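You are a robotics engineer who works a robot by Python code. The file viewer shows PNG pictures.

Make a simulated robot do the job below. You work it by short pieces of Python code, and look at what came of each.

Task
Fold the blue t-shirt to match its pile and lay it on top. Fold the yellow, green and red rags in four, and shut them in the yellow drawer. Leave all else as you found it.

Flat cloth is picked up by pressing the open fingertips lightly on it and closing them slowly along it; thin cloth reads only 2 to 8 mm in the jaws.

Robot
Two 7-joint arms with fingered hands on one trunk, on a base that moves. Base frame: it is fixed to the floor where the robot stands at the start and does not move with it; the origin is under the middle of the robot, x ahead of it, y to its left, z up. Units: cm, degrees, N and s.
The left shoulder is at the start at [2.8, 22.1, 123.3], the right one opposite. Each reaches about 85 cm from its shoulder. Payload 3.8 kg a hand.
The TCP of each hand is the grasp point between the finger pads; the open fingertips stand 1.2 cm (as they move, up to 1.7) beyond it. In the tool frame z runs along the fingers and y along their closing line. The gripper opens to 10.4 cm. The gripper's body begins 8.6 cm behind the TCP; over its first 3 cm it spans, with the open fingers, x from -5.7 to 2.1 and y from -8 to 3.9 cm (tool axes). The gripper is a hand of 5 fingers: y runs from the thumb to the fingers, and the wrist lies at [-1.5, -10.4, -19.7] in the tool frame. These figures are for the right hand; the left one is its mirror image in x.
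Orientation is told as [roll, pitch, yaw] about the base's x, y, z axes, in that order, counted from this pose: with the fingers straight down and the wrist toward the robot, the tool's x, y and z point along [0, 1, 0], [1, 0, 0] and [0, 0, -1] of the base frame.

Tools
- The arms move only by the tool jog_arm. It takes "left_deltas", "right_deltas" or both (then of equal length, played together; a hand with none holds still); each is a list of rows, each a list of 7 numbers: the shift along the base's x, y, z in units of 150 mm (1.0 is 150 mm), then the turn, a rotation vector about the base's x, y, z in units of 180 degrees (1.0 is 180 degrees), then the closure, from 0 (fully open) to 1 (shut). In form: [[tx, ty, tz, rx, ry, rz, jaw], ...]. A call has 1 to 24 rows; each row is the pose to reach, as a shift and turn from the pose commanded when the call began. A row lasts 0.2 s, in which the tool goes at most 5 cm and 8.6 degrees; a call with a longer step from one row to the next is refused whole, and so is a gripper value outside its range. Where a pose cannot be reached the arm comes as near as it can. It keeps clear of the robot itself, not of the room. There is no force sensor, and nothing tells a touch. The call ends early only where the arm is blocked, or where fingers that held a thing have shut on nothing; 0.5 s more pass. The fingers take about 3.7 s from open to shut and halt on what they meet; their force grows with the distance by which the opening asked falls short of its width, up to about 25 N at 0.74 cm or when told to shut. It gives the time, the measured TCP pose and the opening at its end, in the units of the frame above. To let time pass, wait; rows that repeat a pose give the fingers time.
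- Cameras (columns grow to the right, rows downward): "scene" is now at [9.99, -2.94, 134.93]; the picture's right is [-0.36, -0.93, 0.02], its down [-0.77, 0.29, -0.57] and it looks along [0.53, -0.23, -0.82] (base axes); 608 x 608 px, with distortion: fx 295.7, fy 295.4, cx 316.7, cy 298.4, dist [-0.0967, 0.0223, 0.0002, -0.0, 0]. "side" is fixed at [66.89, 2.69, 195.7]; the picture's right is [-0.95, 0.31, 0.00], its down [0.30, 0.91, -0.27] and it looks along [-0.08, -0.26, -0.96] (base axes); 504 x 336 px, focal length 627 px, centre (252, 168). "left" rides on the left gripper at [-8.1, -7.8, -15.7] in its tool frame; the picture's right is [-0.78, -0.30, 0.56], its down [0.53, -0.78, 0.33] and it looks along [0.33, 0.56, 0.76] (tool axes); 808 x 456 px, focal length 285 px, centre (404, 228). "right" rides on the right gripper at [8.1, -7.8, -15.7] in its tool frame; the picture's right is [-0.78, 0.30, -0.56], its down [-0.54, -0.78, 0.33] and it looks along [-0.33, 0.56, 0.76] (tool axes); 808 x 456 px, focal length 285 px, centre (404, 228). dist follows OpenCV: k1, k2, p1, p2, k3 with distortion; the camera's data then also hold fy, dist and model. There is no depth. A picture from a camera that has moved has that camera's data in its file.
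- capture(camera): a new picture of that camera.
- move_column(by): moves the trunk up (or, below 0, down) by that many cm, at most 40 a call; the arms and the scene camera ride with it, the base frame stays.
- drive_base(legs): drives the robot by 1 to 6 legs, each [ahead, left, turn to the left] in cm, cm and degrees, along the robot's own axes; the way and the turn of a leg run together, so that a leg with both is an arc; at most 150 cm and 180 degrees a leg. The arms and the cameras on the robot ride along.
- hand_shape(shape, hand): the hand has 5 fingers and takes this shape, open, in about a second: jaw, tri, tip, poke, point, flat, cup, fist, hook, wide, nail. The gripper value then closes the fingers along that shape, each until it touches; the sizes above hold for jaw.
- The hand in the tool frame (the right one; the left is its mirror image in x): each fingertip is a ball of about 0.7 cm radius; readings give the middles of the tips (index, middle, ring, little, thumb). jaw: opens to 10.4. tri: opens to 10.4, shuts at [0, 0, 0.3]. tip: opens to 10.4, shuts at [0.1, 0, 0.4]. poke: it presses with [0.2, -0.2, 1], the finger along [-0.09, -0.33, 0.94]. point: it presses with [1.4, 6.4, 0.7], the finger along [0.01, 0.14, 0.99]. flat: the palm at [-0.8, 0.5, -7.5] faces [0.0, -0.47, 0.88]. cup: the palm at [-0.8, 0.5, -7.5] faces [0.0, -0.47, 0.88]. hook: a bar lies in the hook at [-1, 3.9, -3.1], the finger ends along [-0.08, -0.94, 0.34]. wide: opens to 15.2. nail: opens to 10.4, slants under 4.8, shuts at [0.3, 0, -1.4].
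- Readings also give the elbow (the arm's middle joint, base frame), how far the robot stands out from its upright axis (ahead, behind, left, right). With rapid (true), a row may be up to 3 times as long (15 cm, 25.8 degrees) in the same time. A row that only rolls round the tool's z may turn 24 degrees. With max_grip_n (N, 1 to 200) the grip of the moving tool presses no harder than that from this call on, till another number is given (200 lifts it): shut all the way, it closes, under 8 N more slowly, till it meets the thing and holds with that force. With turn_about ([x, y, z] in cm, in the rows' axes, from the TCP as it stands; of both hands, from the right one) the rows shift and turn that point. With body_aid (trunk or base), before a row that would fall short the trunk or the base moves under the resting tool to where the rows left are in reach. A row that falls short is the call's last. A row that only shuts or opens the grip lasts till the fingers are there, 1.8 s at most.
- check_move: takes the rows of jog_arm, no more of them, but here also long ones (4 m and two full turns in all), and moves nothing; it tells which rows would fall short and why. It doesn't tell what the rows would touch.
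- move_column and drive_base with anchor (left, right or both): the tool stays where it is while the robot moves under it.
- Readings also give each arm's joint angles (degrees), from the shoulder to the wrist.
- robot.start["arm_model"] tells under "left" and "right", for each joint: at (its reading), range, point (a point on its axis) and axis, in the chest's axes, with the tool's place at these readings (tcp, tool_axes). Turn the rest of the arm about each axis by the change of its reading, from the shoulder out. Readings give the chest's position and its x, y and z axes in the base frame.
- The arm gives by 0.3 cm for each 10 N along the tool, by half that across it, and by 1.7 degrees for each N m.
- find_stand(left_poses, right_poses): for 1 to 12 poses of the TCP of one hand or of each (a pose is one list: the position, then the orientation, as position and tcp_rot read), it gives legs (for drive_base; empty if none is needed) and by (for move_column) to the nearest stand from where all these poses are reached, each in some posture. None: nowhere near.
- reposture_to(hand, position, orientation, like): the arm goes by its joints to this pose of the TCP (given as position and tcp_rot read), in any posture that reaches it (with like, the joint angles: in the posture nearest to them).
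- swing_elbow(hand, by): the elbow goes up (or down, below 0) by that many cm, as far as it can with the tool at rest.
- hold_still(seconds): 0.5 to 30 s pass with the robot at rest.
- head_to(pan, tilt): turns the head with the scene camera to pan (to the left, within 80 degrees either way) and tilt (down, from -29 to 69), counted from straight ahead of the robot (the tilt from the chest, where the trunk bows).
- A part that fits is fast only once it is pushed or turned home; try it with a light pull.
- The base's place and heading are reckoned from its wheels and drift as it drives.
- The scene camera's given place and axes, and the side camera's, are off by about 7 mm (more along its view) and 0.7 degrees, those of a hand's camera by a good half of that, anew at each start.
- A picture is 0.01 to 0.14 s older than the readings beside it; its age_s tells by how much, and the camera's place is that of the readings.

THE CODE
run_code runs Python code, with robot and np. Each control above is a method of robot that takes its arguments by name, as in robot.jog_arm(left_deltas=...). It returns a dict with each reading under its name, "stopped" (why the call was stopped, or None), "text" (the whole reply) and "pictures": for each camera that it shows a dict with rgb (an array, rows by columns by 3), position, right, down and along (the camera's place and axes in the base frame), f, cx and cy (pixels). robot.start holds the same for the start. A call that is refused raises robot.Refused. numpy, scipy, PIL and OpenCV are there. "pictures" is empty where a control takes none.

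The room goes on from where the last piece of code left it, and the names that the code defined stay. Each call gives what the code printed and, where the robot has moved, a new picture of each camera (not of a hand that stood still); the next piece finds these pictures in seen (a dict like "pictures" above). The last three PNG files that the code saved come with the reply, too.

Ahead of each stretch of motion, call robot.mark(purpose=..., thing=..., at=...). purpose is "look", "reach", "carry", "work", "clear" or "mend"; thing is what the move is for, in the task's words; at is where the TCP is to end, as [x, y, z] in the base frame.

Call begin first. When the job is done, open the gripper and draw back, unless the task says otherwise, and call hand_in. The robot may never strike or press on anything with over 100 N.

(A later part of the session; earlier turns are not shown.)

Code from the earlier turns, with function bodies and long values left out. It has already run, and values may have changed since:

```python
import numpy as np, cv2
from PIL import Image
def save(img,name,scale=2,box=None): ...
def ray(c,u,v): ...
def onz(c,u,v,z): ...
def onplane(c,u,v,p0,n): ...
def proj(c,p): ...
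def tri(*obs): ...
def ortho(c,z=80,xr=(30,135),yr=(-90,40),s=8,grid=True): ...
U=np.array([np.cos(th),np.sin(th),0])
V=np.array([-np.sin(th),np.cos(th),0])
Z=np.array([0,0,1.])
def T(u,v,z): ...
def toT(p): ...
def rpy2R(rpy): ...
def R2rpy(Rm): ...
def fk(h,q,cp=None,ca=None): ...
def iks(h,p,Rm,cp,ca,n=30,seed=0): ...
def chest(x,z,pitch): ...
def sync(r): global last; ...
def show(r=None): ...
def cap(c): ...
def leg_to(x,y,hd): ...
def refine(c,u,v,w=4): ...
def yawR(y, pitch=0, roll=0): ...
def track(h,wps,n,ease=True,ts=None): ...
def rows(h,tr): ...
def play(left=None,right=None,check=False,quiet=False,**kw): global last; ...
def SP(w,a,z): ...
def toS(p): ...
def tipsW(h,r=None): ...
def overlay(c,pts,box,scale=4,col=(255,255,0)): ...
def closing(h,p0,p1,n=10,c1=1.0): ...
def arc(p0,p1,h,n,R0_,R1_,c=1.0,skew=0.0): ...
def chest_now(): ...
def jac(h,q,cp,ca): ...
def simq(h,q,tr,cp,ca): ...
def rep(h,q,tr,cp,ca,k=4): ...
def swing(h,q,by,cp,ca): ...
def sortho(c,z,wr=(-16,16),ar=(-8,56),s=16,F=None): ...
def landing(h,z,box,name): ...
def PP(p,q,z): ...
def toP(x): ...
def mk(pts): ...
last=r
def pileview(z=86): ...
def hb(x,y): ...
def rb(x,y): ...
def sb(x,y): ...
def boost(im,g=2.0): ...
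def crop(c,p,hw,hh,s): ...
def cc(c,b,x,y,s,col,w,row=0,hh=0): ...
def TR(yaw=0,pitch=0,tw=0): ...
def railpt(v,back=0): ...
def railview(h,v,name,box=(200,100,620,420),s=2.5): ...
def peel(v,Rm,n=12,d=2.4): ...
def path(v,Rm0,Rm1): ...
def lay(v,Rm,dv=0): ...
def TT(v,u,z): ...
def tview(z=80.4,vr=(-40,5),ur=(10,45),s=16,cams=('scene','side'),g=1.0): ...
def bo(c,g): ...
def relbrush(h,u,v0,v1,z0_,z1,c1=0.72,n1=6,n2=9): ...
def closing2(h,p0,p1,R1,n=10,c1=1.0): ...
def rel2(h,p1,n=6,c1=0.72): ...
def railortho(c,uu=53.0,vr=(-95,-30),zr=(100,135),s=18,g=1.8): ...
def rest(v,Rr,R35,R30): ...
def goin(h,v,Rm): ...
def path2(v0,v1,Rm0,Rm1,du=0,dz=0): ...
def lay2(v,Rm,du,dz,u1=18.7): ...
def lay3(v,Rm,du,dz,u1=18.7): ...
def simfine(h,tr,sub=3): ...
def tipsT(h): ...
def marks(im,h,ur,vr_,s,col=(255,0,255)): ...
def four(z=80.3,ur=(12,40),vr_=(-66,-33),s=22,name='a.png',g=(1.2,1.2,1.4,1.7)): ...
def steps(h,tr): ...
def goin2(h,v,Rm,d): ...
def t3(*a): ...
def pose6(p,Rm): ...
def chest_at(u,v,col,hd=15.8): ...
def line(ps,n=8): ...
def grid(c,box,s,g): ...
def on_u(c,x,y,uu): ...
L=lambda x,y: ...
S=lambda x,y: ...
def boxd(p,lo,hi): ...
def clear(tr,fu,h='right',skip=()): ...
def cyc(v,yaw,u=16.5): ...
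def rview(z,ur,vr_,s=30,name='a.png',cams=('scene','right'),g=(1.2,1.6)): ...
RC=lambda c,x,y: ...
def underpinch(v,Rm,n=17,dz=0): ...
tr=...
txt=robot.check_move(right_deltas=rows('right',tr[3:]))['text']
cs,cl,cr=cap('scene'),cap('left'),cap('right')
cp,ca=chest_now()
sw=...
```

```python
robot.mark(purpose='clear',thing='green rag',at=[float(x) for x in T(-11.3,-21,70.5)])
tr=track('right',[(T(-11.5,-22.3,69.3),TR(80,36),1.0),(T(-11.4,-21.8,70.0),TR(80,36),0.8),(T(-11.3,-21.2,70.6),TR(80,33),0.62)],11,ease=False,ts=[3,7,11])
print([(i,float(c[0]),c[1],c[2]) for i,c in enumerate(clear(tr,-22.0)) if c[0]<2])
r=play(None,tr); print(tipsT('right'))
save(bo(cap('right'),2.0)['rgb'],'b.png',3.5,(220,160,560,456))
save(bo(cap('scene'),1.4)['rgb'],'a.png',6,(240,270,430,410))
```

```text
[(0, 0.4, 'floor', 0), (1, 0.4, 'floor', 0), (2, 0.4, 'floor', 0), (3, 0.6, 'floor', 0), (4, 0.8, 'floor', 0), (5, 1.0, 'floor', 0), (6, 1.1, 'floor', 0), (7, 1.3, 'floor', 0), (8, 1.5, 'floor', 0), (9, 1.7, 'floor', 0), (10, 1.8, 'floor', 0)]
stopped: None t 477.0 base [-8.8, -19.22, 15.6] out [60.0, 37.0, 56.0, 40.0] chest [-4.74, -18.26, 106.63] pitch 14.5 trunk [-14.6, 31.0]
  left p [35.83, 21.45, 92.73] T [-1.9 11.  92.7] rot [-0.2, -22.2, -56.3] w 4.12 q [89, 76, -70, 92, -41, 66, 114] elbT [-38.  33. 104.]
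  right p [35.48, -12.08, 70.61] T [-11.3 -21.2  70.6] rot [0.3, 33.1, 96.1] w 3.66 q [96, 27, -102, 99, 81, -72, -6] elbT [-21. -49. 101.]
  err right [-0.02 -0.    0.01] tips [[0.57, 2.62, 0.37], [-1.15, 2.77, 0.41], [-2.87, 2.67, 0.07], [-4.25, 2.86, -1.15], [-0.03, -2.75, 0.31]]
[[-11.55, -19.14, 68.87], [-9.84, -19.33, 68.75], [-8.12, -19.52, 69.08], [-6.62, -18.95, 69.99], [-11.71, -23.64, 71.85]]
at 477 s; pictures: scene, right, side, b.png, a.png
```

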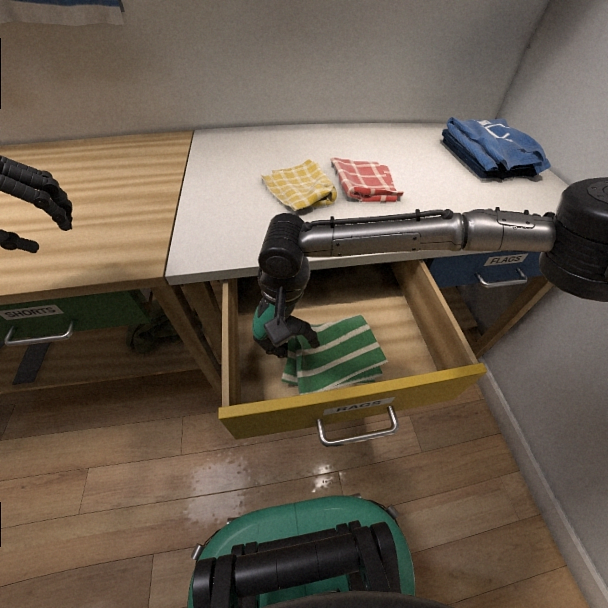

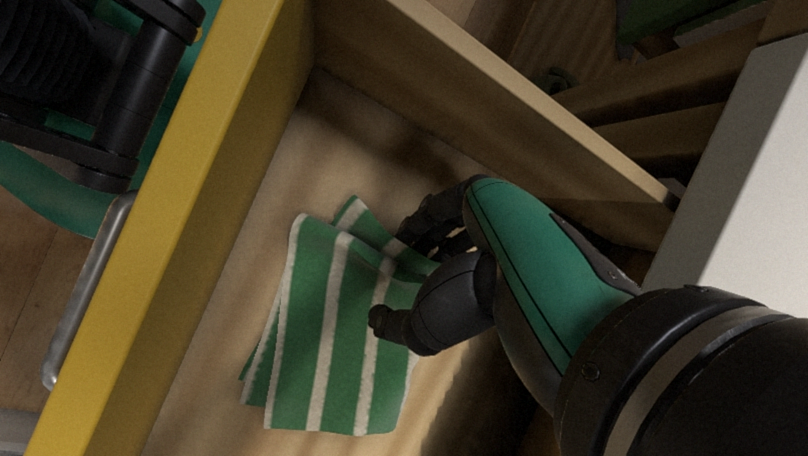

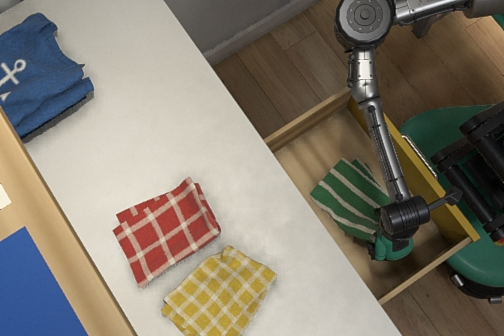

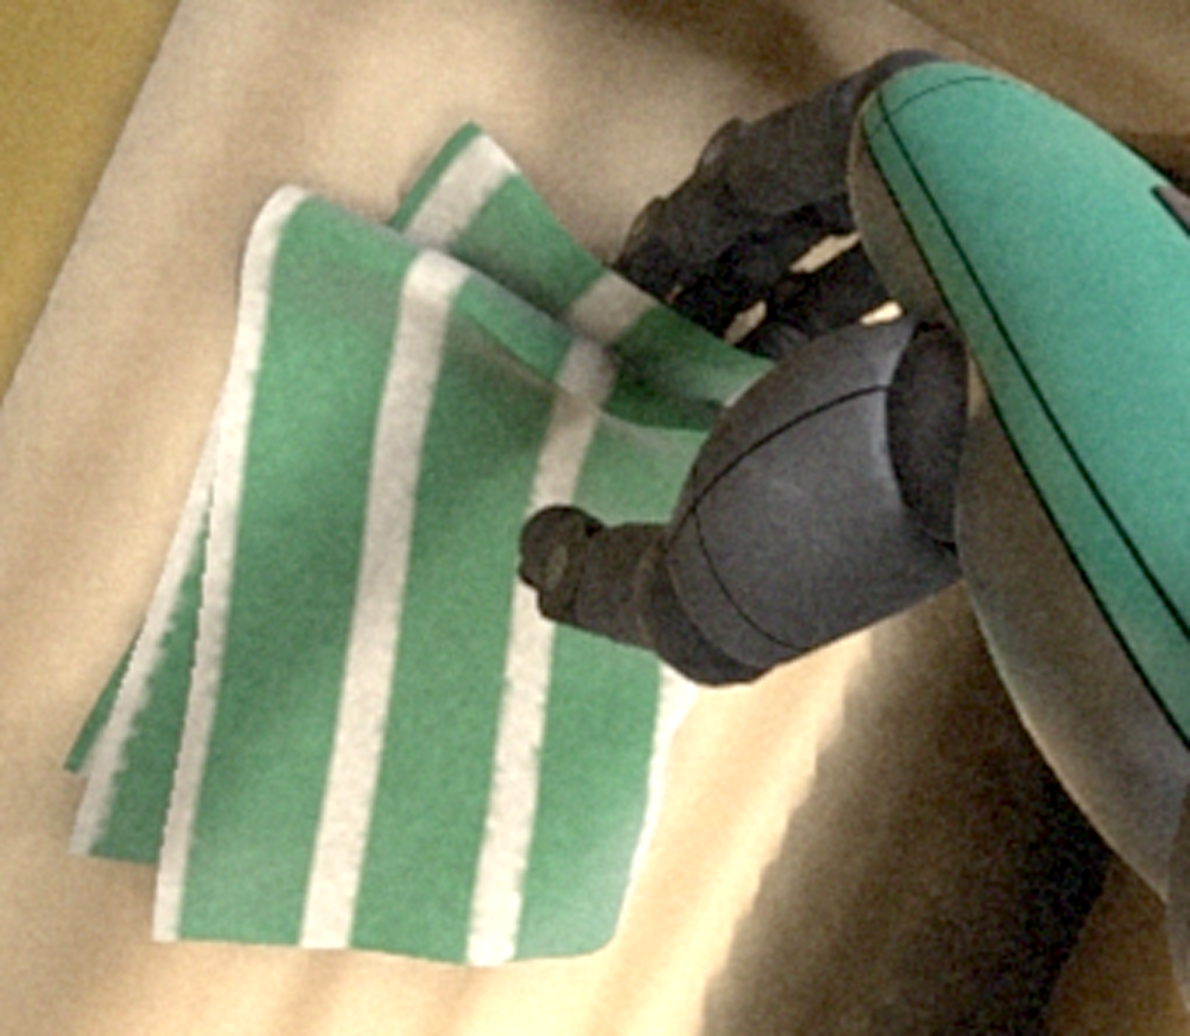

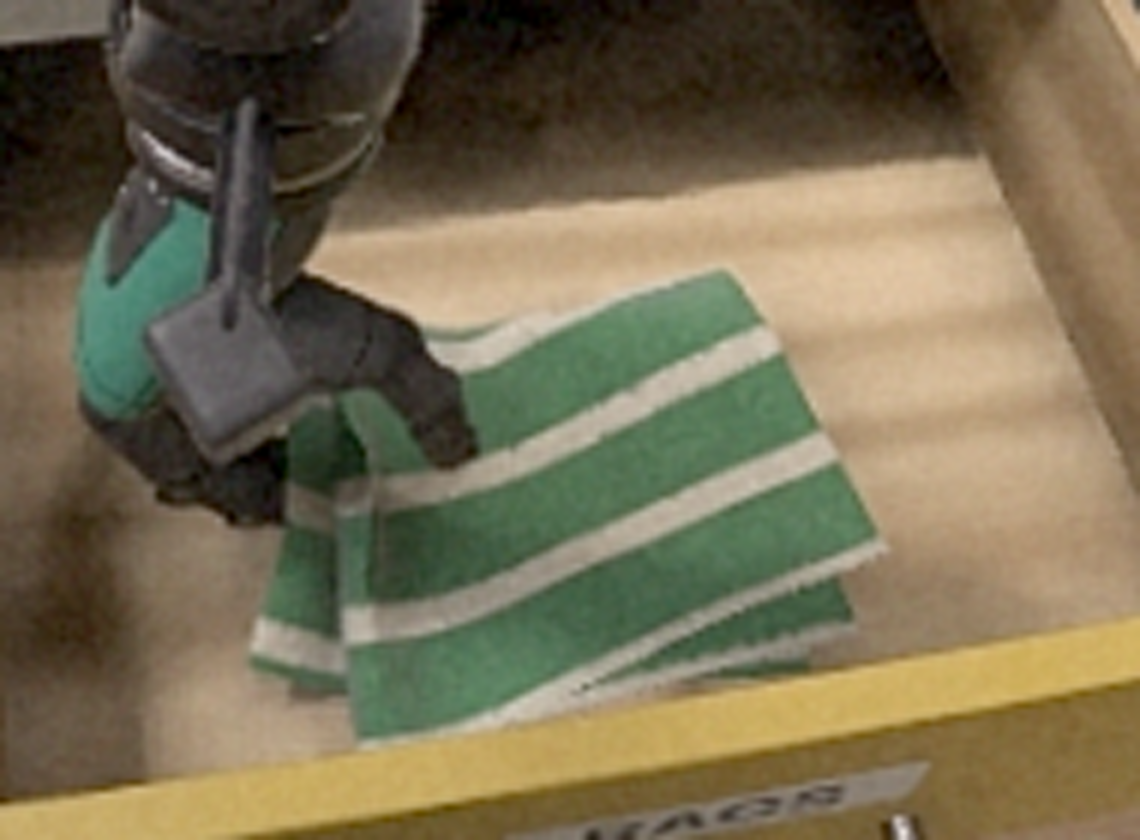

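```python
cp,ca=chest_now()
tr=track('right',[(T(-11.2,-19.6,71.6),TR(80,24),0.62),(T(-10.5,-21,81),TR(72,14),0.6),(T(-3,-31,89),TR(42,2),0.55),(T(8,-39,89),TR(12,-6),0.5)],26,ts=[4,11,19,26])
print(steps('right',tr),[(i,float(c[0]),c[1],c[2]) for i,c in enumerate(clear(tr,-22.0)) if c[0]<3])
rep('right',last['right_joint angles'],tr,cp,ca,5)
robot.mark(purpose='reach',thing='red rag',at=[float(x) for x in T(18,-41.5,84)])
r=play(None,tr)
def dview(name='a.png',z=66.6):
    ims=[sortho(bo(cap(n),1.4),z,(-24,2),(-48,-8),26,T) for n in ('scene','side')]
    Image.fromarray(np.vstack(ims)).save(name)
dview()
save(bo(cap('right'),1.5)['rgb'],'b.png',3,(180,100,560,420))
```

```text
(np.float64(2.71), np.float64(5.03)) [(0, 1.9, 'floor', 0), (1, 2.1, 'floor', 0), (2, 2.1, 'lw', 6), (3, 1.9, 'lw', 6), (4, 2.0, 'lw', 6), (5, 2.3, 'lw', 6)]
   right 0 [96, 28, -101, 100, 80, -71, -6] elbT [-21. -49. 101.] wrT [-10. -20.  93.] res 0.0
   right 5 [95, 33, -98, 105, 80, -65, -6] elbT [-22. -52. 101.] wrT [-10. -22.  94.] res 0.0
   right 10 [100, 43, -91, 113, 86, -65, -2] elbT [-25. -56. 104.] wrT [-11. -26. 102.] res 0.0
   right 15 [105, 58, -85, 116, 87, -63, 9] elbT [-30. -62. 106.] wrT [-10. -35. 109.] res 0.0
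   right 20 [104, 63, -85, 110, 77, -58, 22] elbT [-32. -63. 106.] wrT [ -8. -41. 108.] res 0.0
   right 25 [104, 60, -86, 100, 67, -56, 35] elbT [-31. -62. 106.] wrT [ -4. -43. 108.] res 0.0
stopped: None t 482.9 base [-8.8, -19.22, 15.6] out [70.0, 37.0, 56.0, 53.0] chest [-4.82, -18.31, 106.87] pitch 14.3 trunk [-14.6, 31.0]
  left p [35.84, 21.43, 92.74] T [-1.8 10.9 92.7] rot [-0.2, -22.2, -56.3] w 4.12 q [89, 75, -70, 91, -41, 65, 113] elbT [-38.  33. 104.]
  right p [58.92, -23.93, 88.99] T [  8. -39.  89.] rot [0.2, -6.0, 27.9] w 4.98 q [103, 60, -86, 100, 67, -56, 35] elbT [-31. -62. 106.]
  err right [ 0.    0.02 -0.01] tips [[0.63, 3.2, 0.36], [-1.05, 3.21, 0.37], [-2.85, 3.3, -0.05], [-4.26, 3.5, -1.24], [-0.01, -3.36, 0.3]]
at 483 s; pictures: scene, right, side, a.png, b.png
```

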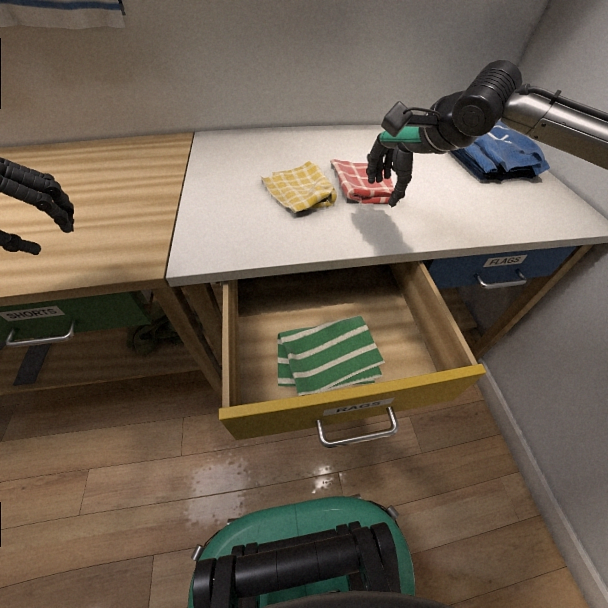

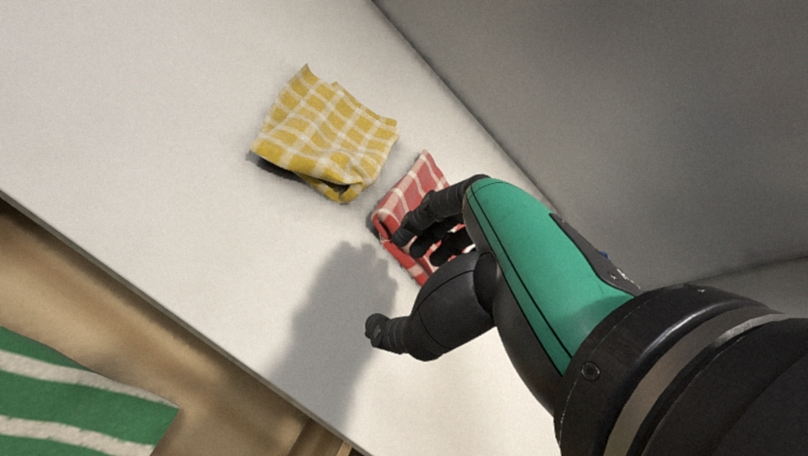

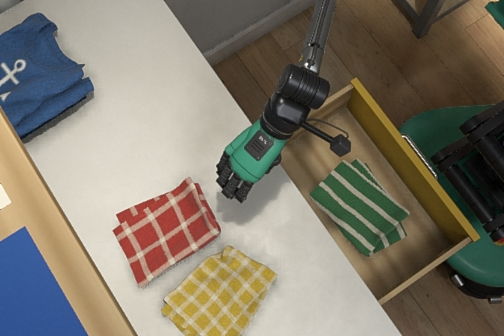

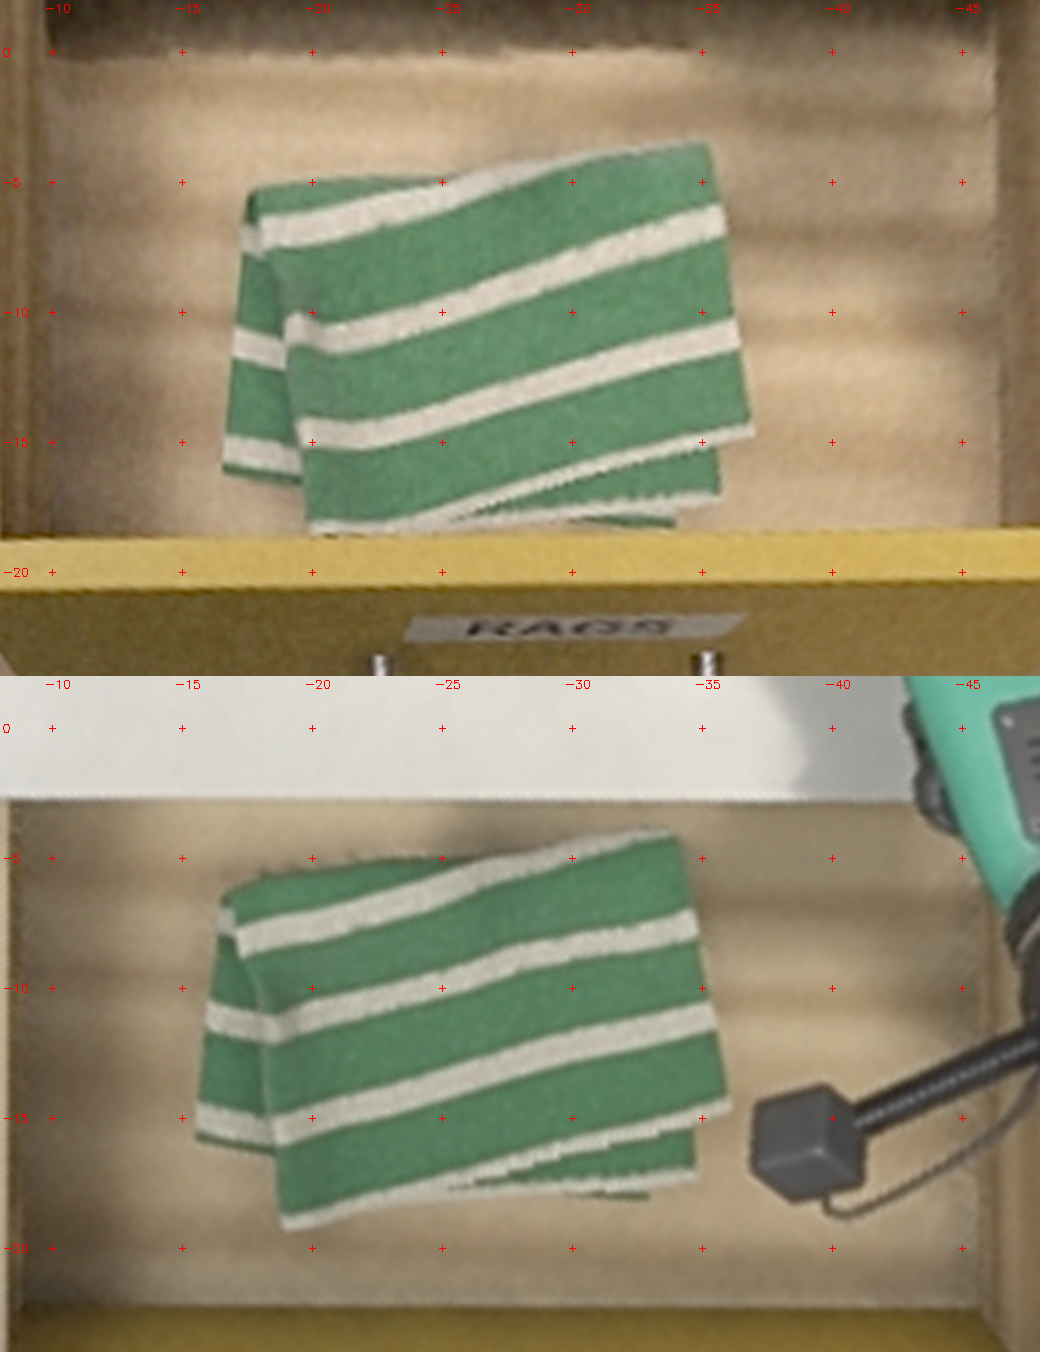

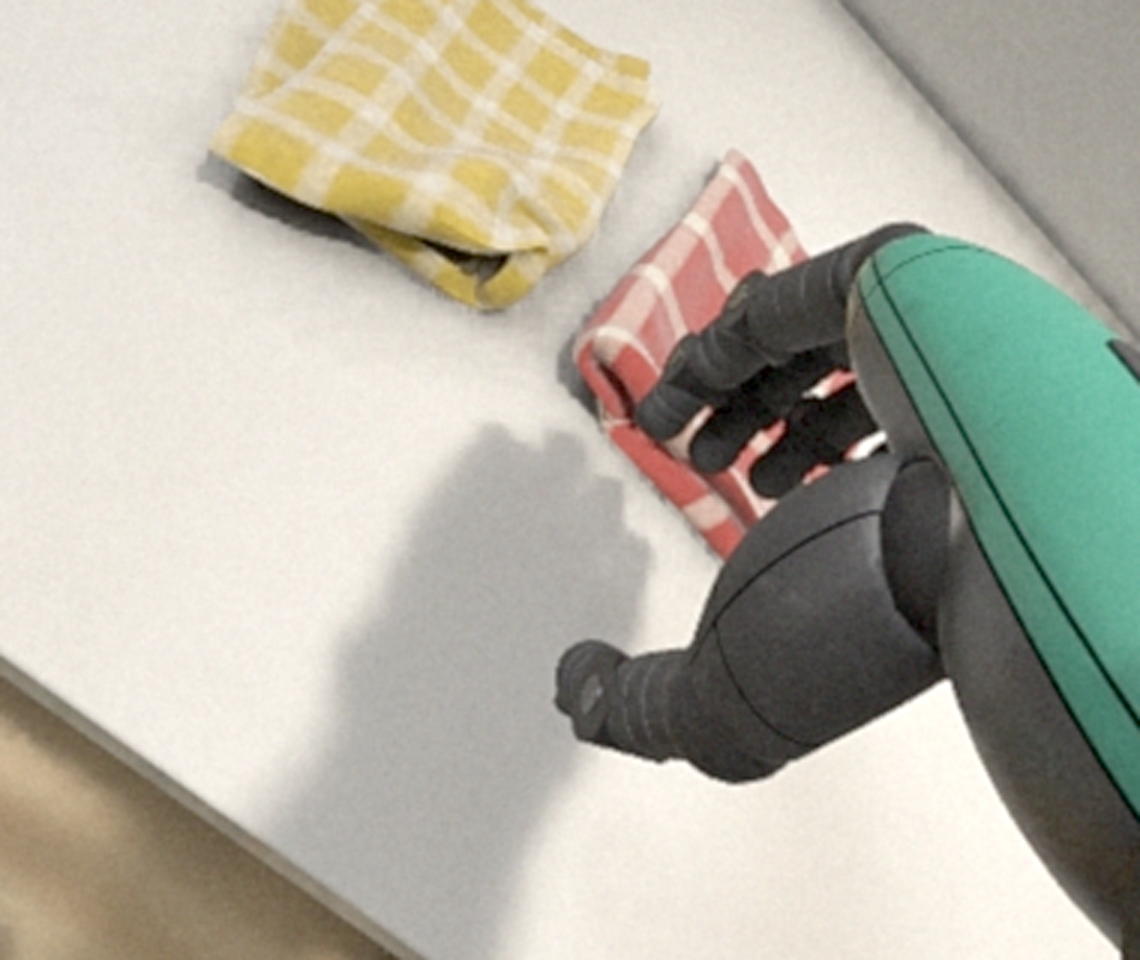

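```python
cp,ca=chest_now()
Rf=TR(80,-2.5,8)
tr=track('right',[(T(-4,-30,88),TR(42,-3,3),0.55),(T(-14,-21,80),TR(74,-2,7),0.6),(T(-16.6,-19,71),Rf,0.6)],22)
print(steps('right',tr),[(i,float(c[0]),c[1],c[2]) for i,c in enumerate(clear(tr,-21.7)) if c[0]<3])
rep('right',last['right_joint angles'],tr,cp,ca,5)
lo=[(T(-17.2,-18.8,67.3),Rf,0.6)]; print(clear(lo,-21.7,skip=('floor',)))
txt=robot.check_move(right_deltas=rows('right',tr))['text']; print(txt)
if txt.startswith('every row'):
    robot.mark(purpose='mend',thing='green rag',at=[float(x) for x in T(-17.2,-18.8,67.3)])
    r=play(None,tr); print(tipsT('right'))
    rview(66.6,(-24,-2),(-36,-12),s=28,g=(1.4,2.2))
    save(bo(cap('right'),2.2)['rgb'],'b.png',3,(220,130,600,456))
```

```text
(np.float64(2.31), np.float64(4.51)) []
   right 0 [103, 61, -86, 102, 68, -56, 34] elbT [-31. -62. 106.] wrT [ -5. -43. 108.] res 0.0
   right 5 [103, 65, -85, 113, 78, -54, 22] elbT [-33. -64. 106.] wrT [ -9. -41. 108.] res 0.0
   right 10 [100, 64, -85, 121, 89, -52, 6] elbT [-33. -63. 105.] wrT [-12. -38. 106.] res 0.0
   right 15 [93, 57, -89, 122, 94, -48, -11] elbT [-30. -61. 102.] wrT [-13. -33. 100.] res 0.0
   right 20 [85, 52, -95, 117, 90, -42, -20] elbT [-29. -60.  99.] wrT [-14. -31.  91.] res 0.0
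   right 21 [84, 51, -95, 116, 90, -41, -21] elbT [-29. -59.  98.] wrT [-14. -31.  90.] res 0.0
[(np.float64(2.3), 'front', 9)]
every row is in reach
right fingertips at the last pose, as now bent (base frame): [[28.8, -8.3, 70.9], [30.4, -8.1, 70.7], [32.2, -7.8, 70.8], [33.7, -7.5, 71.8], [30.0, -14.7, 70.6]]
stopped: None t 487.9 base [-8.8, -19.22, 15.6] out [60.0, 37.0, 56.0, 50.0] chest [-4.81, -18.27, 106.74] pitch 14.4 trunk [-14.6, 31.0]
  left p [35.82, 21.44, 92.76] T [-1.9 11.  92.8] rot [-0.2, -22.2, -56.3] w 4.12 q [89, 76, -70, 92, -41, 65, 114] elbT [-38.  33. 104.]
  right p [29.75, -11.41, 71.03] T [-16.7 -19.   71. ] rot [7.8, -2.4, 95.8] w 4.12 q [84, 51, -96, 117, 90, -41, -21] elbT [-29. -59.  99.]
  err right [-0.05 -0.01  0.03] tips [[0.62, 2.85, 0.43], [-1.14, 2.8, 0.42], [-2.87, 2.8, 0.06], [-4.33, 3.17, -1.25], [0.0, -2.88, 0.25]]
[[-16.82, -16.06, 70.81], [-15.1, -16.4, 70.58], [-13.37, -16.71, 70.7], [-11.71, -16.68, 71.81], [-17.18, -21.81, 70.66]]
at 488 s; pictures: scene, right, side, a.png, b.png
```

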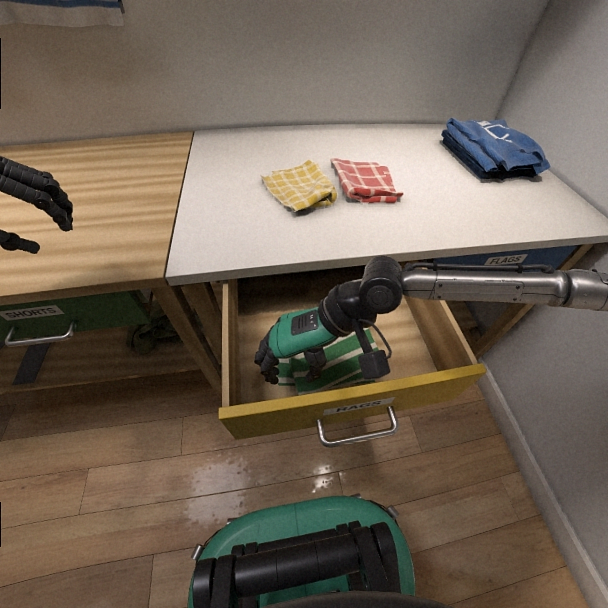

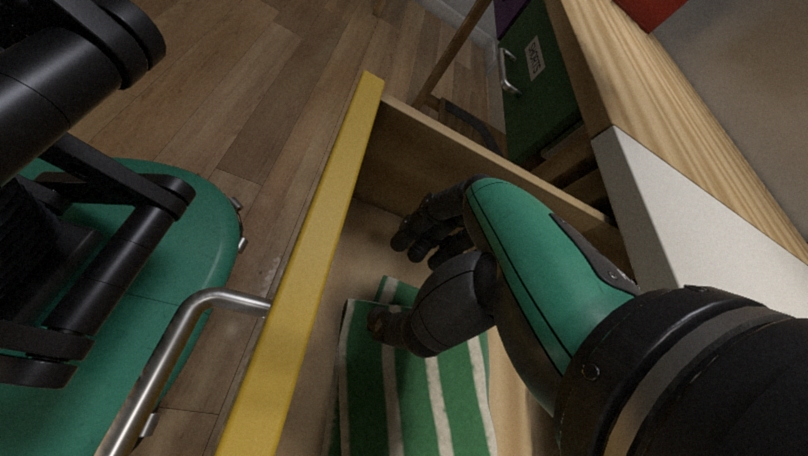

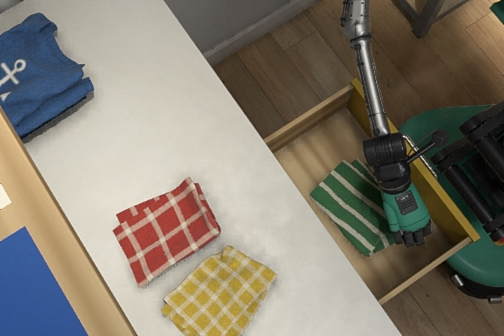

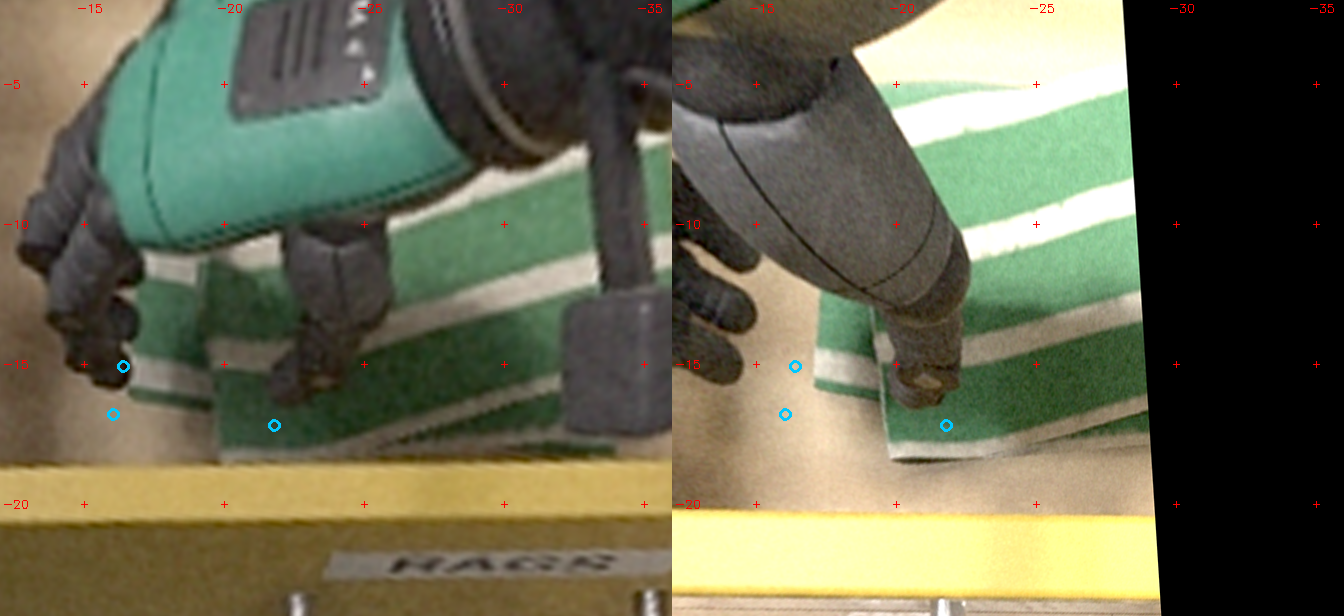

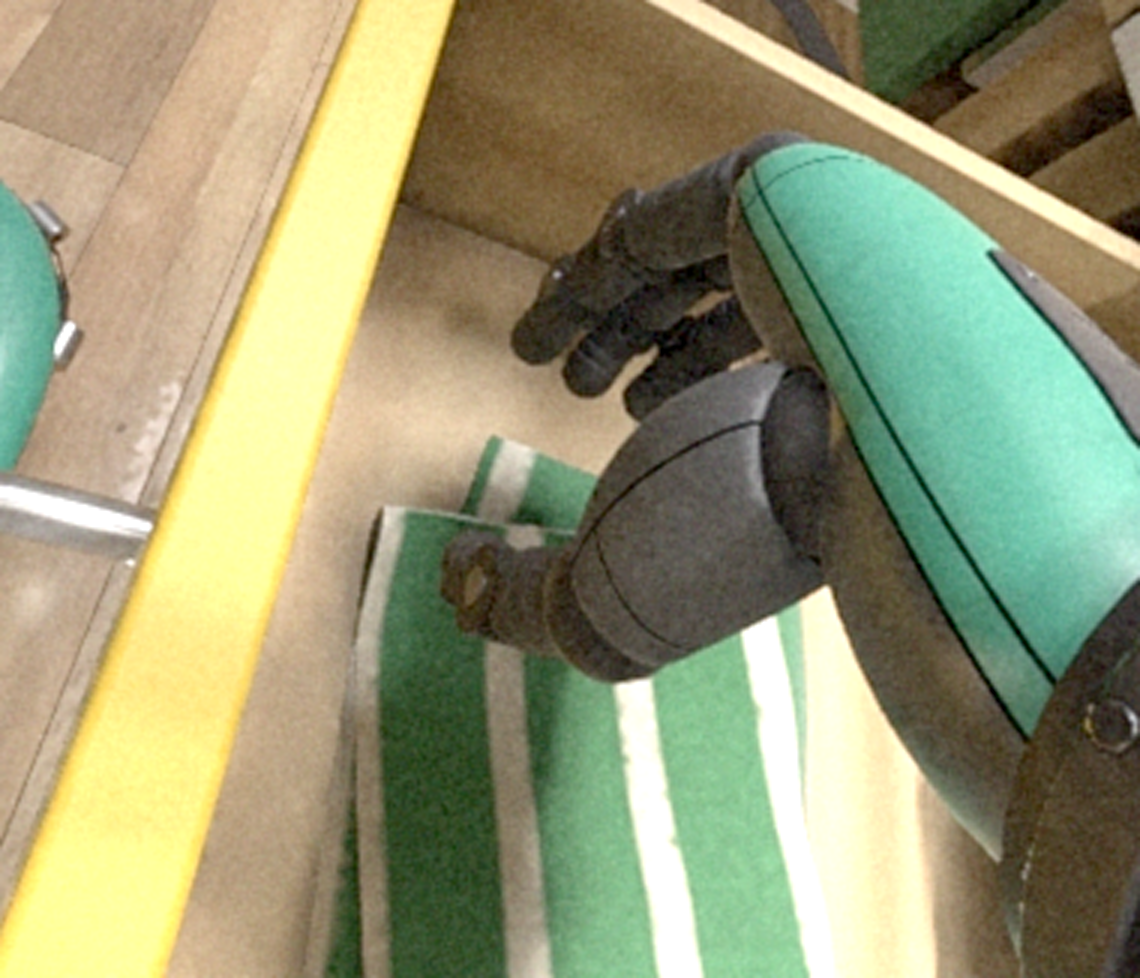

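```python
Rf=TR(80,-3,8)
pF=T(-16.95,-19.8,67.25)
r=play(None,track('right',[(T(-16.9,-19.7,68.6),Rf,0.65),(pF,Rf,0.65)],8,ts=[4,8])); print(tipsT('right'))
save(bo(cap('right'),2.4)['rgb'],'b.png',4,(280,170,560,430))
```

```text
stopped: None t 489.7 base [-8.8, -19.22, 15.6] out [60.0, 37.0, 56.0, 50.0] chest [-4.79, -18.28, 106.74] pitch 14.4 trunk [-14.6, 31.0]
  left p [35.83, 21.43, 92.74] T [-1.9 10.9 92.7] rot [-0.2, -22.2, -56.3] w 4.12 q [89, 76, -70, 92, -41, 65, 114] elbT [-38.  33. 104.]
  right p [29.65, -12.35, 67.26] T [-17.  -19.9  67.3] rot [7.9, -2.9, 95.8] w 3.76 q [80, 51, -97, 114, 89, -37, -25] elbT [-29. -59.  97.]
  err right [-0.03 -0.08  0.01] tips [[0.57, 2.52, 0.48], [-1.12, 2.45, 0.39], [-2.81, 2.56, 0.07], [-4.16, 2.85, -1.13], [0.01, -2.57, 0.26]]
[[-17.18, -17.26, 66.99], [-15.53, -17.62, 66.84], [-13.82, -17.81, 66.93], [-12.3, -17.84, 67.95], [-17.49, -22.38, 66.87]]
at 490 s; pictures: scene, right, side, b.png
```

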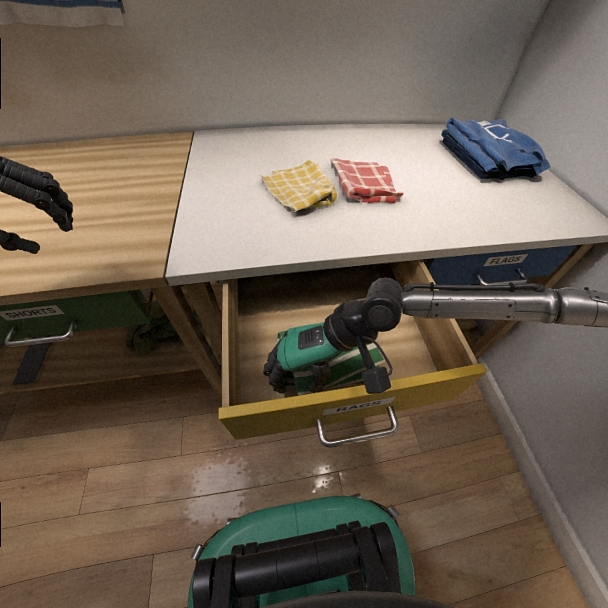

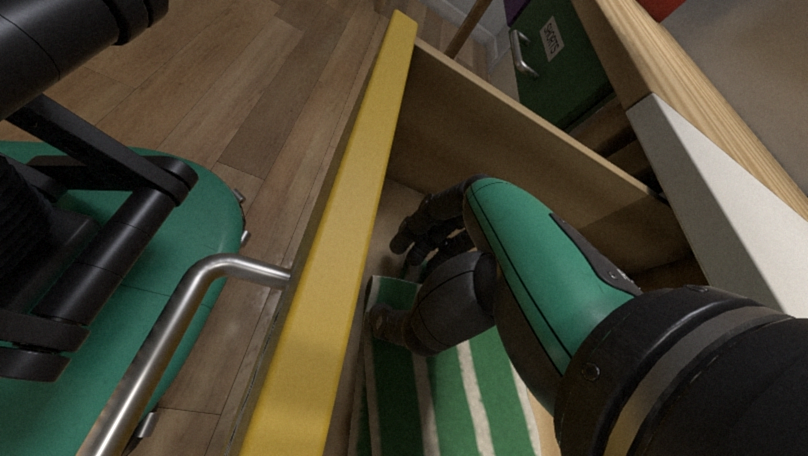

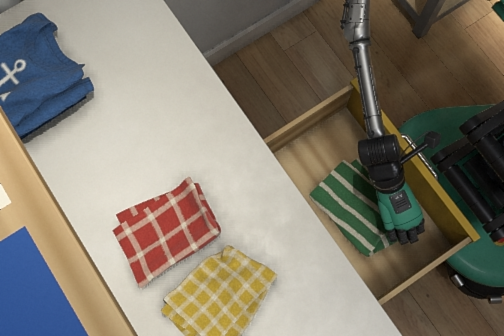

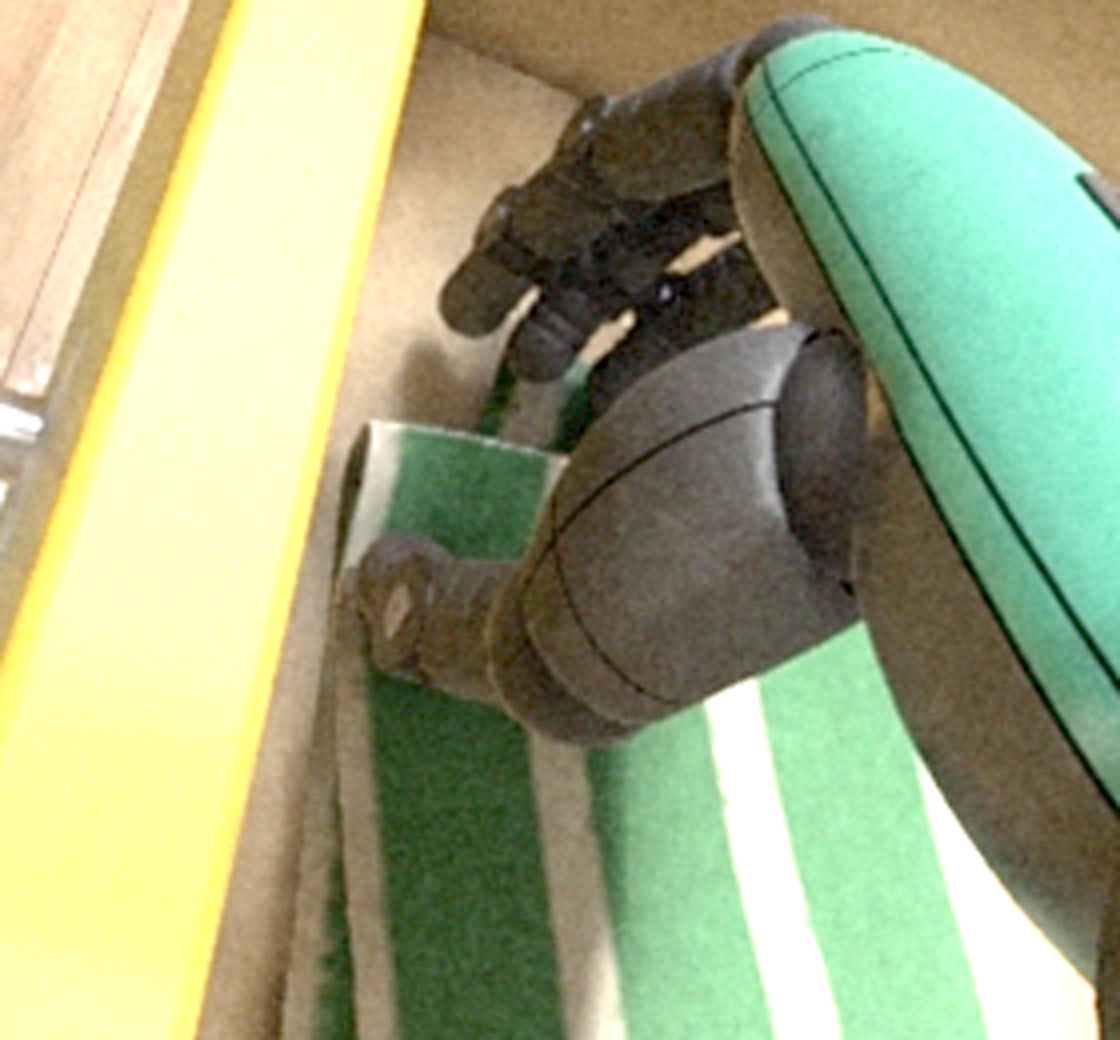

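```python
cr=cap('right')
for z in (65,65.5,66,66.5): print(z,toT(onz(*RC(cr,386.5,177.7),z)).round(2),toT(onz(*RC(cr,423.3,193.2),z)).round(2),'corner',toT(onz(*RC(cr,372.3,275),z)).round(2))
for z in (76,76.5,77): print('wall top',z,toT(onz(*RC(cr,414,50),z)).round(2),toT(onz(*RC(cr,660,200),z)).round(2), 'front top inner',toT(onz(*RC(cr,322,440),z)).round(2),toT(onz(*RC(cr,412,50),z)).round(2))
for z in (79,79.5,80): print('table corner',z,toT(onz(*RC(cr,652,93),z)).round(2),toT(onz(*RC(cr,735,280),z)).round(2))
print(toT(cr['position']))
```

```text
65 [-18.25  -9.68  65.  ] [-14.34  -9.58  65.  ] corner [-17.88 -19.14  65.  ]
65.5 [-18.41 -10.16  65.5 ] [-14.6  -10.06  65.5 ] corner [-18.05 -19.35  65.5 ]
66 [-18.57 -10.63  66.  ] [-14.87 -10.53  66.  ] corner [-18.22 -19.57  66.  ]
66.5 [-18.73 -11.1   66.5 ] [-15.13 -11.01  66.5 ] corner [-18.39 -19.79  66.5 ]
wall top 76 [-21.63 -10.3   76.  ] [ 2.59 -9.52 76.  ] front top inner [-22.06 -27.96  76.  ] [-21.75 -10.43  76.  ]
wall top 76.5 [-21.8  -11.42  76.5 ] [  0.83 -10.69  76.5 ] front top inner [-22.2  -27.92  76.5 ] [-21.91 -11.53  76.5 ]
wall top 77 [-21.97 -12.53  77.  ] [ -0.93 -11.86  77.  ] front top inner [-22.35 -27.87  77.  ] [-22.07 -12.64  77.  ]
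table corner 79 [ 3.15  2.66 79.  ] [ -3.37 -19.57  79.  ]
table corner 79.5 [ 0.18 -0.59 79.5 ] [ -5.63 -20.4   79.5 ]
table corner 80 [-2.79 -3.83 80.  ] [ -7.89 -21.24  80.  ]
[-24.21 -27.28  83.61]
at 490 s; pictures: none, as the robot has not moved
```

```python
pF=T(-16.85,-19.6,66.5)
r=play(None,track('right',[(pF,Rf,0.65)],4)); print(tipsT('right'))
save(bo(cap('right'),2.4)['rgb'],'b.png',4,(280,170,560,430))
```

```text
stopped: None t 490.8 base [-8.8, -19.22, 15.5] out [60.0, 37.0, 56.0, 50.0] chest [-4.84, -18.29, 106.75] pitch 14.4 trunk [-14.6, 31.0]
  left p [35.8, 21.42, 92.76] T [-1.9 10.9 92.8] rot [-0.1, -22.2, -56.3] w 4.12 q [89, 76, -70, 92, -41, 65, 114] elbT [-38.  33. 104.]
  right p [29.72, -12.1, 66.76] T [-16.9 -19.6  66.8] rot [7.9, -2.8, 95.8] w 3.8 q [80, 50, -97, 112, 89, -37, -25] elbT [-29. -59.  97.]
  err right [-0.   -0.05  0.26] tips [[0.57, 2.52, 0.48], [-1.12, 2.45, 0.39], [-2.81, 2.56, 0.07], [-4.16, 2.85, -1.13], [0.11, -2.71, 0.3]]
[[-17.05, -17.04, 66.49], [-15.4, -17.4, 66.34], [-13.69, -17.59, 66.43], [-12.17, -17.62, 67.45], [-17.48, -22.28, 66.35]]
at 491 s; pictures: scene, right, side, b.png
```

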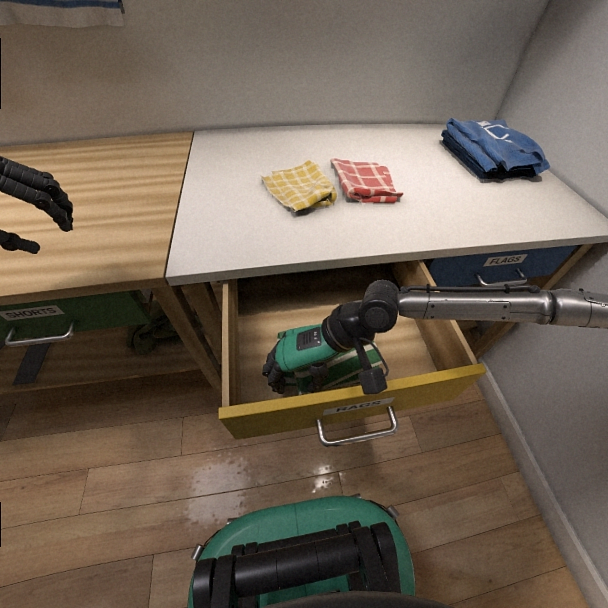

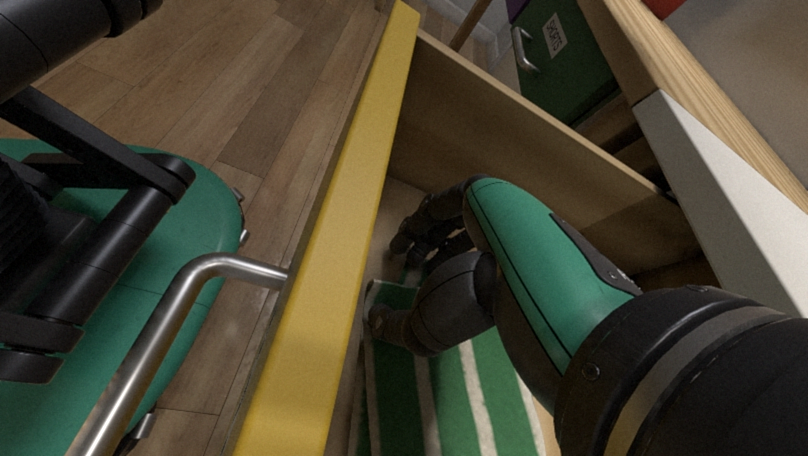

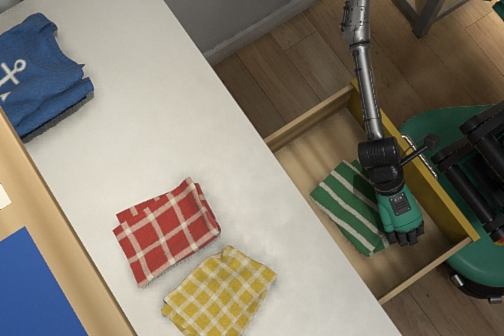

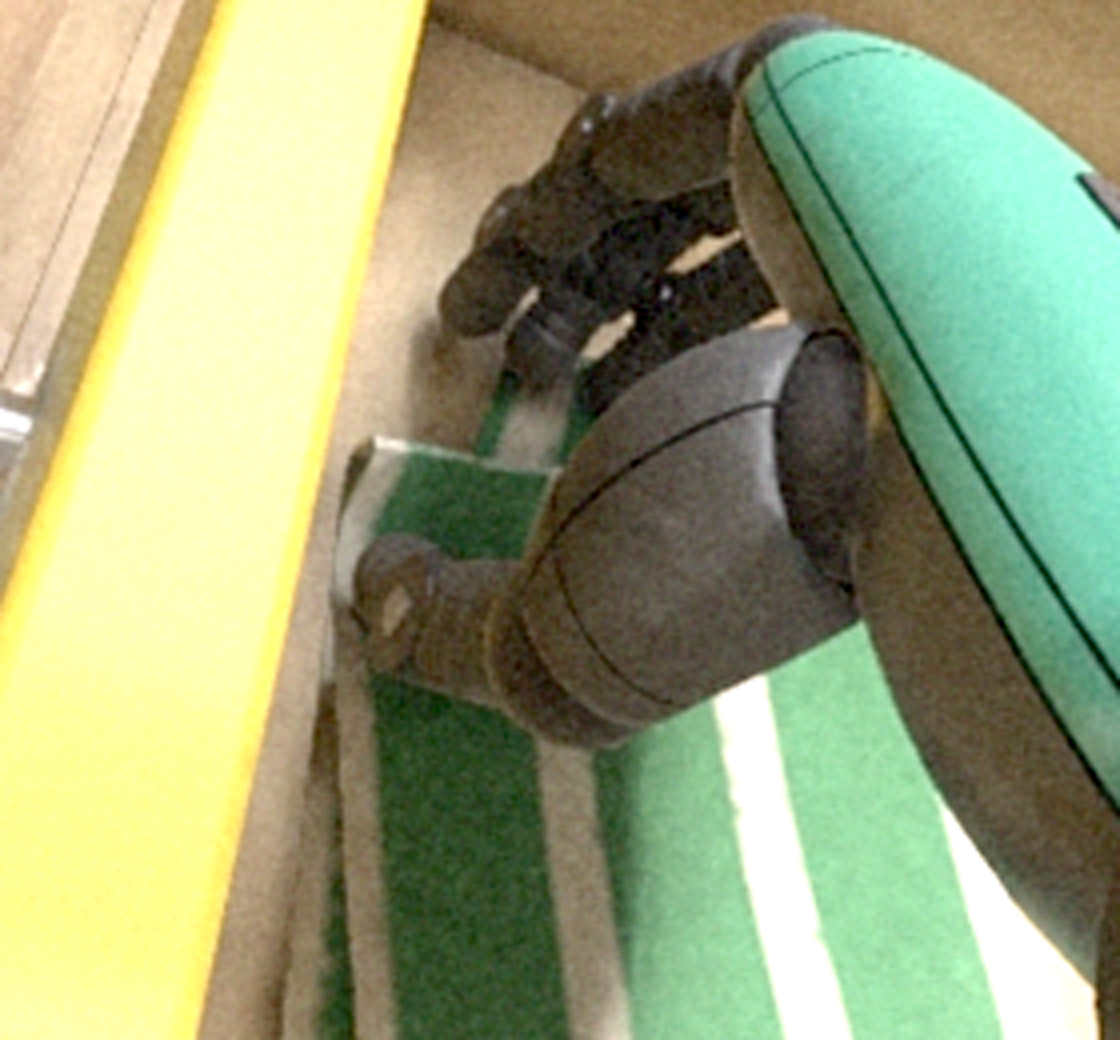

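```python
yv=np.cos(np.radians(80))*U+np.sin(np.radians(80))*V
r=play(None,closing2('right',pF+0.06*Z,pF+1.35*yv+0.03*Z,TR(80,-5.5,8),7,c1=0.91)); print(tipsT('right'))
save(bo(cap('right'),2.4)['rgb'],'b.png',4,(280,170,560,456))
dview()
```

```text
stopped: None t 492.9 base [-8.8, -19.22, 15.6] out [60.0, 37.0, 56.0, 49.0] chest [-4.81, -18.27, 106.74] pitch 14.4 trunk [-14.6, 31.0]
  left p [35.82, 21.44, 92.75] T [-1.9 11.  92.8] rot [-0.2, -22.2, -56.3] w 4.12 q [89, 76, -70, 92, -41, 65, 114] elbT [-38.  33. 104.]
  right p [29.53, -10.73, 66.63] T [-16.7 -18.3  66.6] rot [7.8, -5.4, 95.9] w 0.84 q [78, 49, -96, 112, 90, -35, -27] elbT [-29. -59.  96.]
  err right [-0.06 -0.03  0.1 ] tips [[0.65, 0.84, 0.33], [-1.09, 0.74, 0.29], [-2.78, 0.74, 0.13], [-4.18, 0.8, -1.2], [0.08, -0.15, -0.16]]
[[-17.21, -17.32, 66.47], [-15.52, -17.69, 66.27], [-13.85, -17.98, 66.2], [-12.31, -18.29, 67.32], [-16.76, -18.43, 66.78]]
at 494 s; pictures: scene, right, side, b.png, a.png
```

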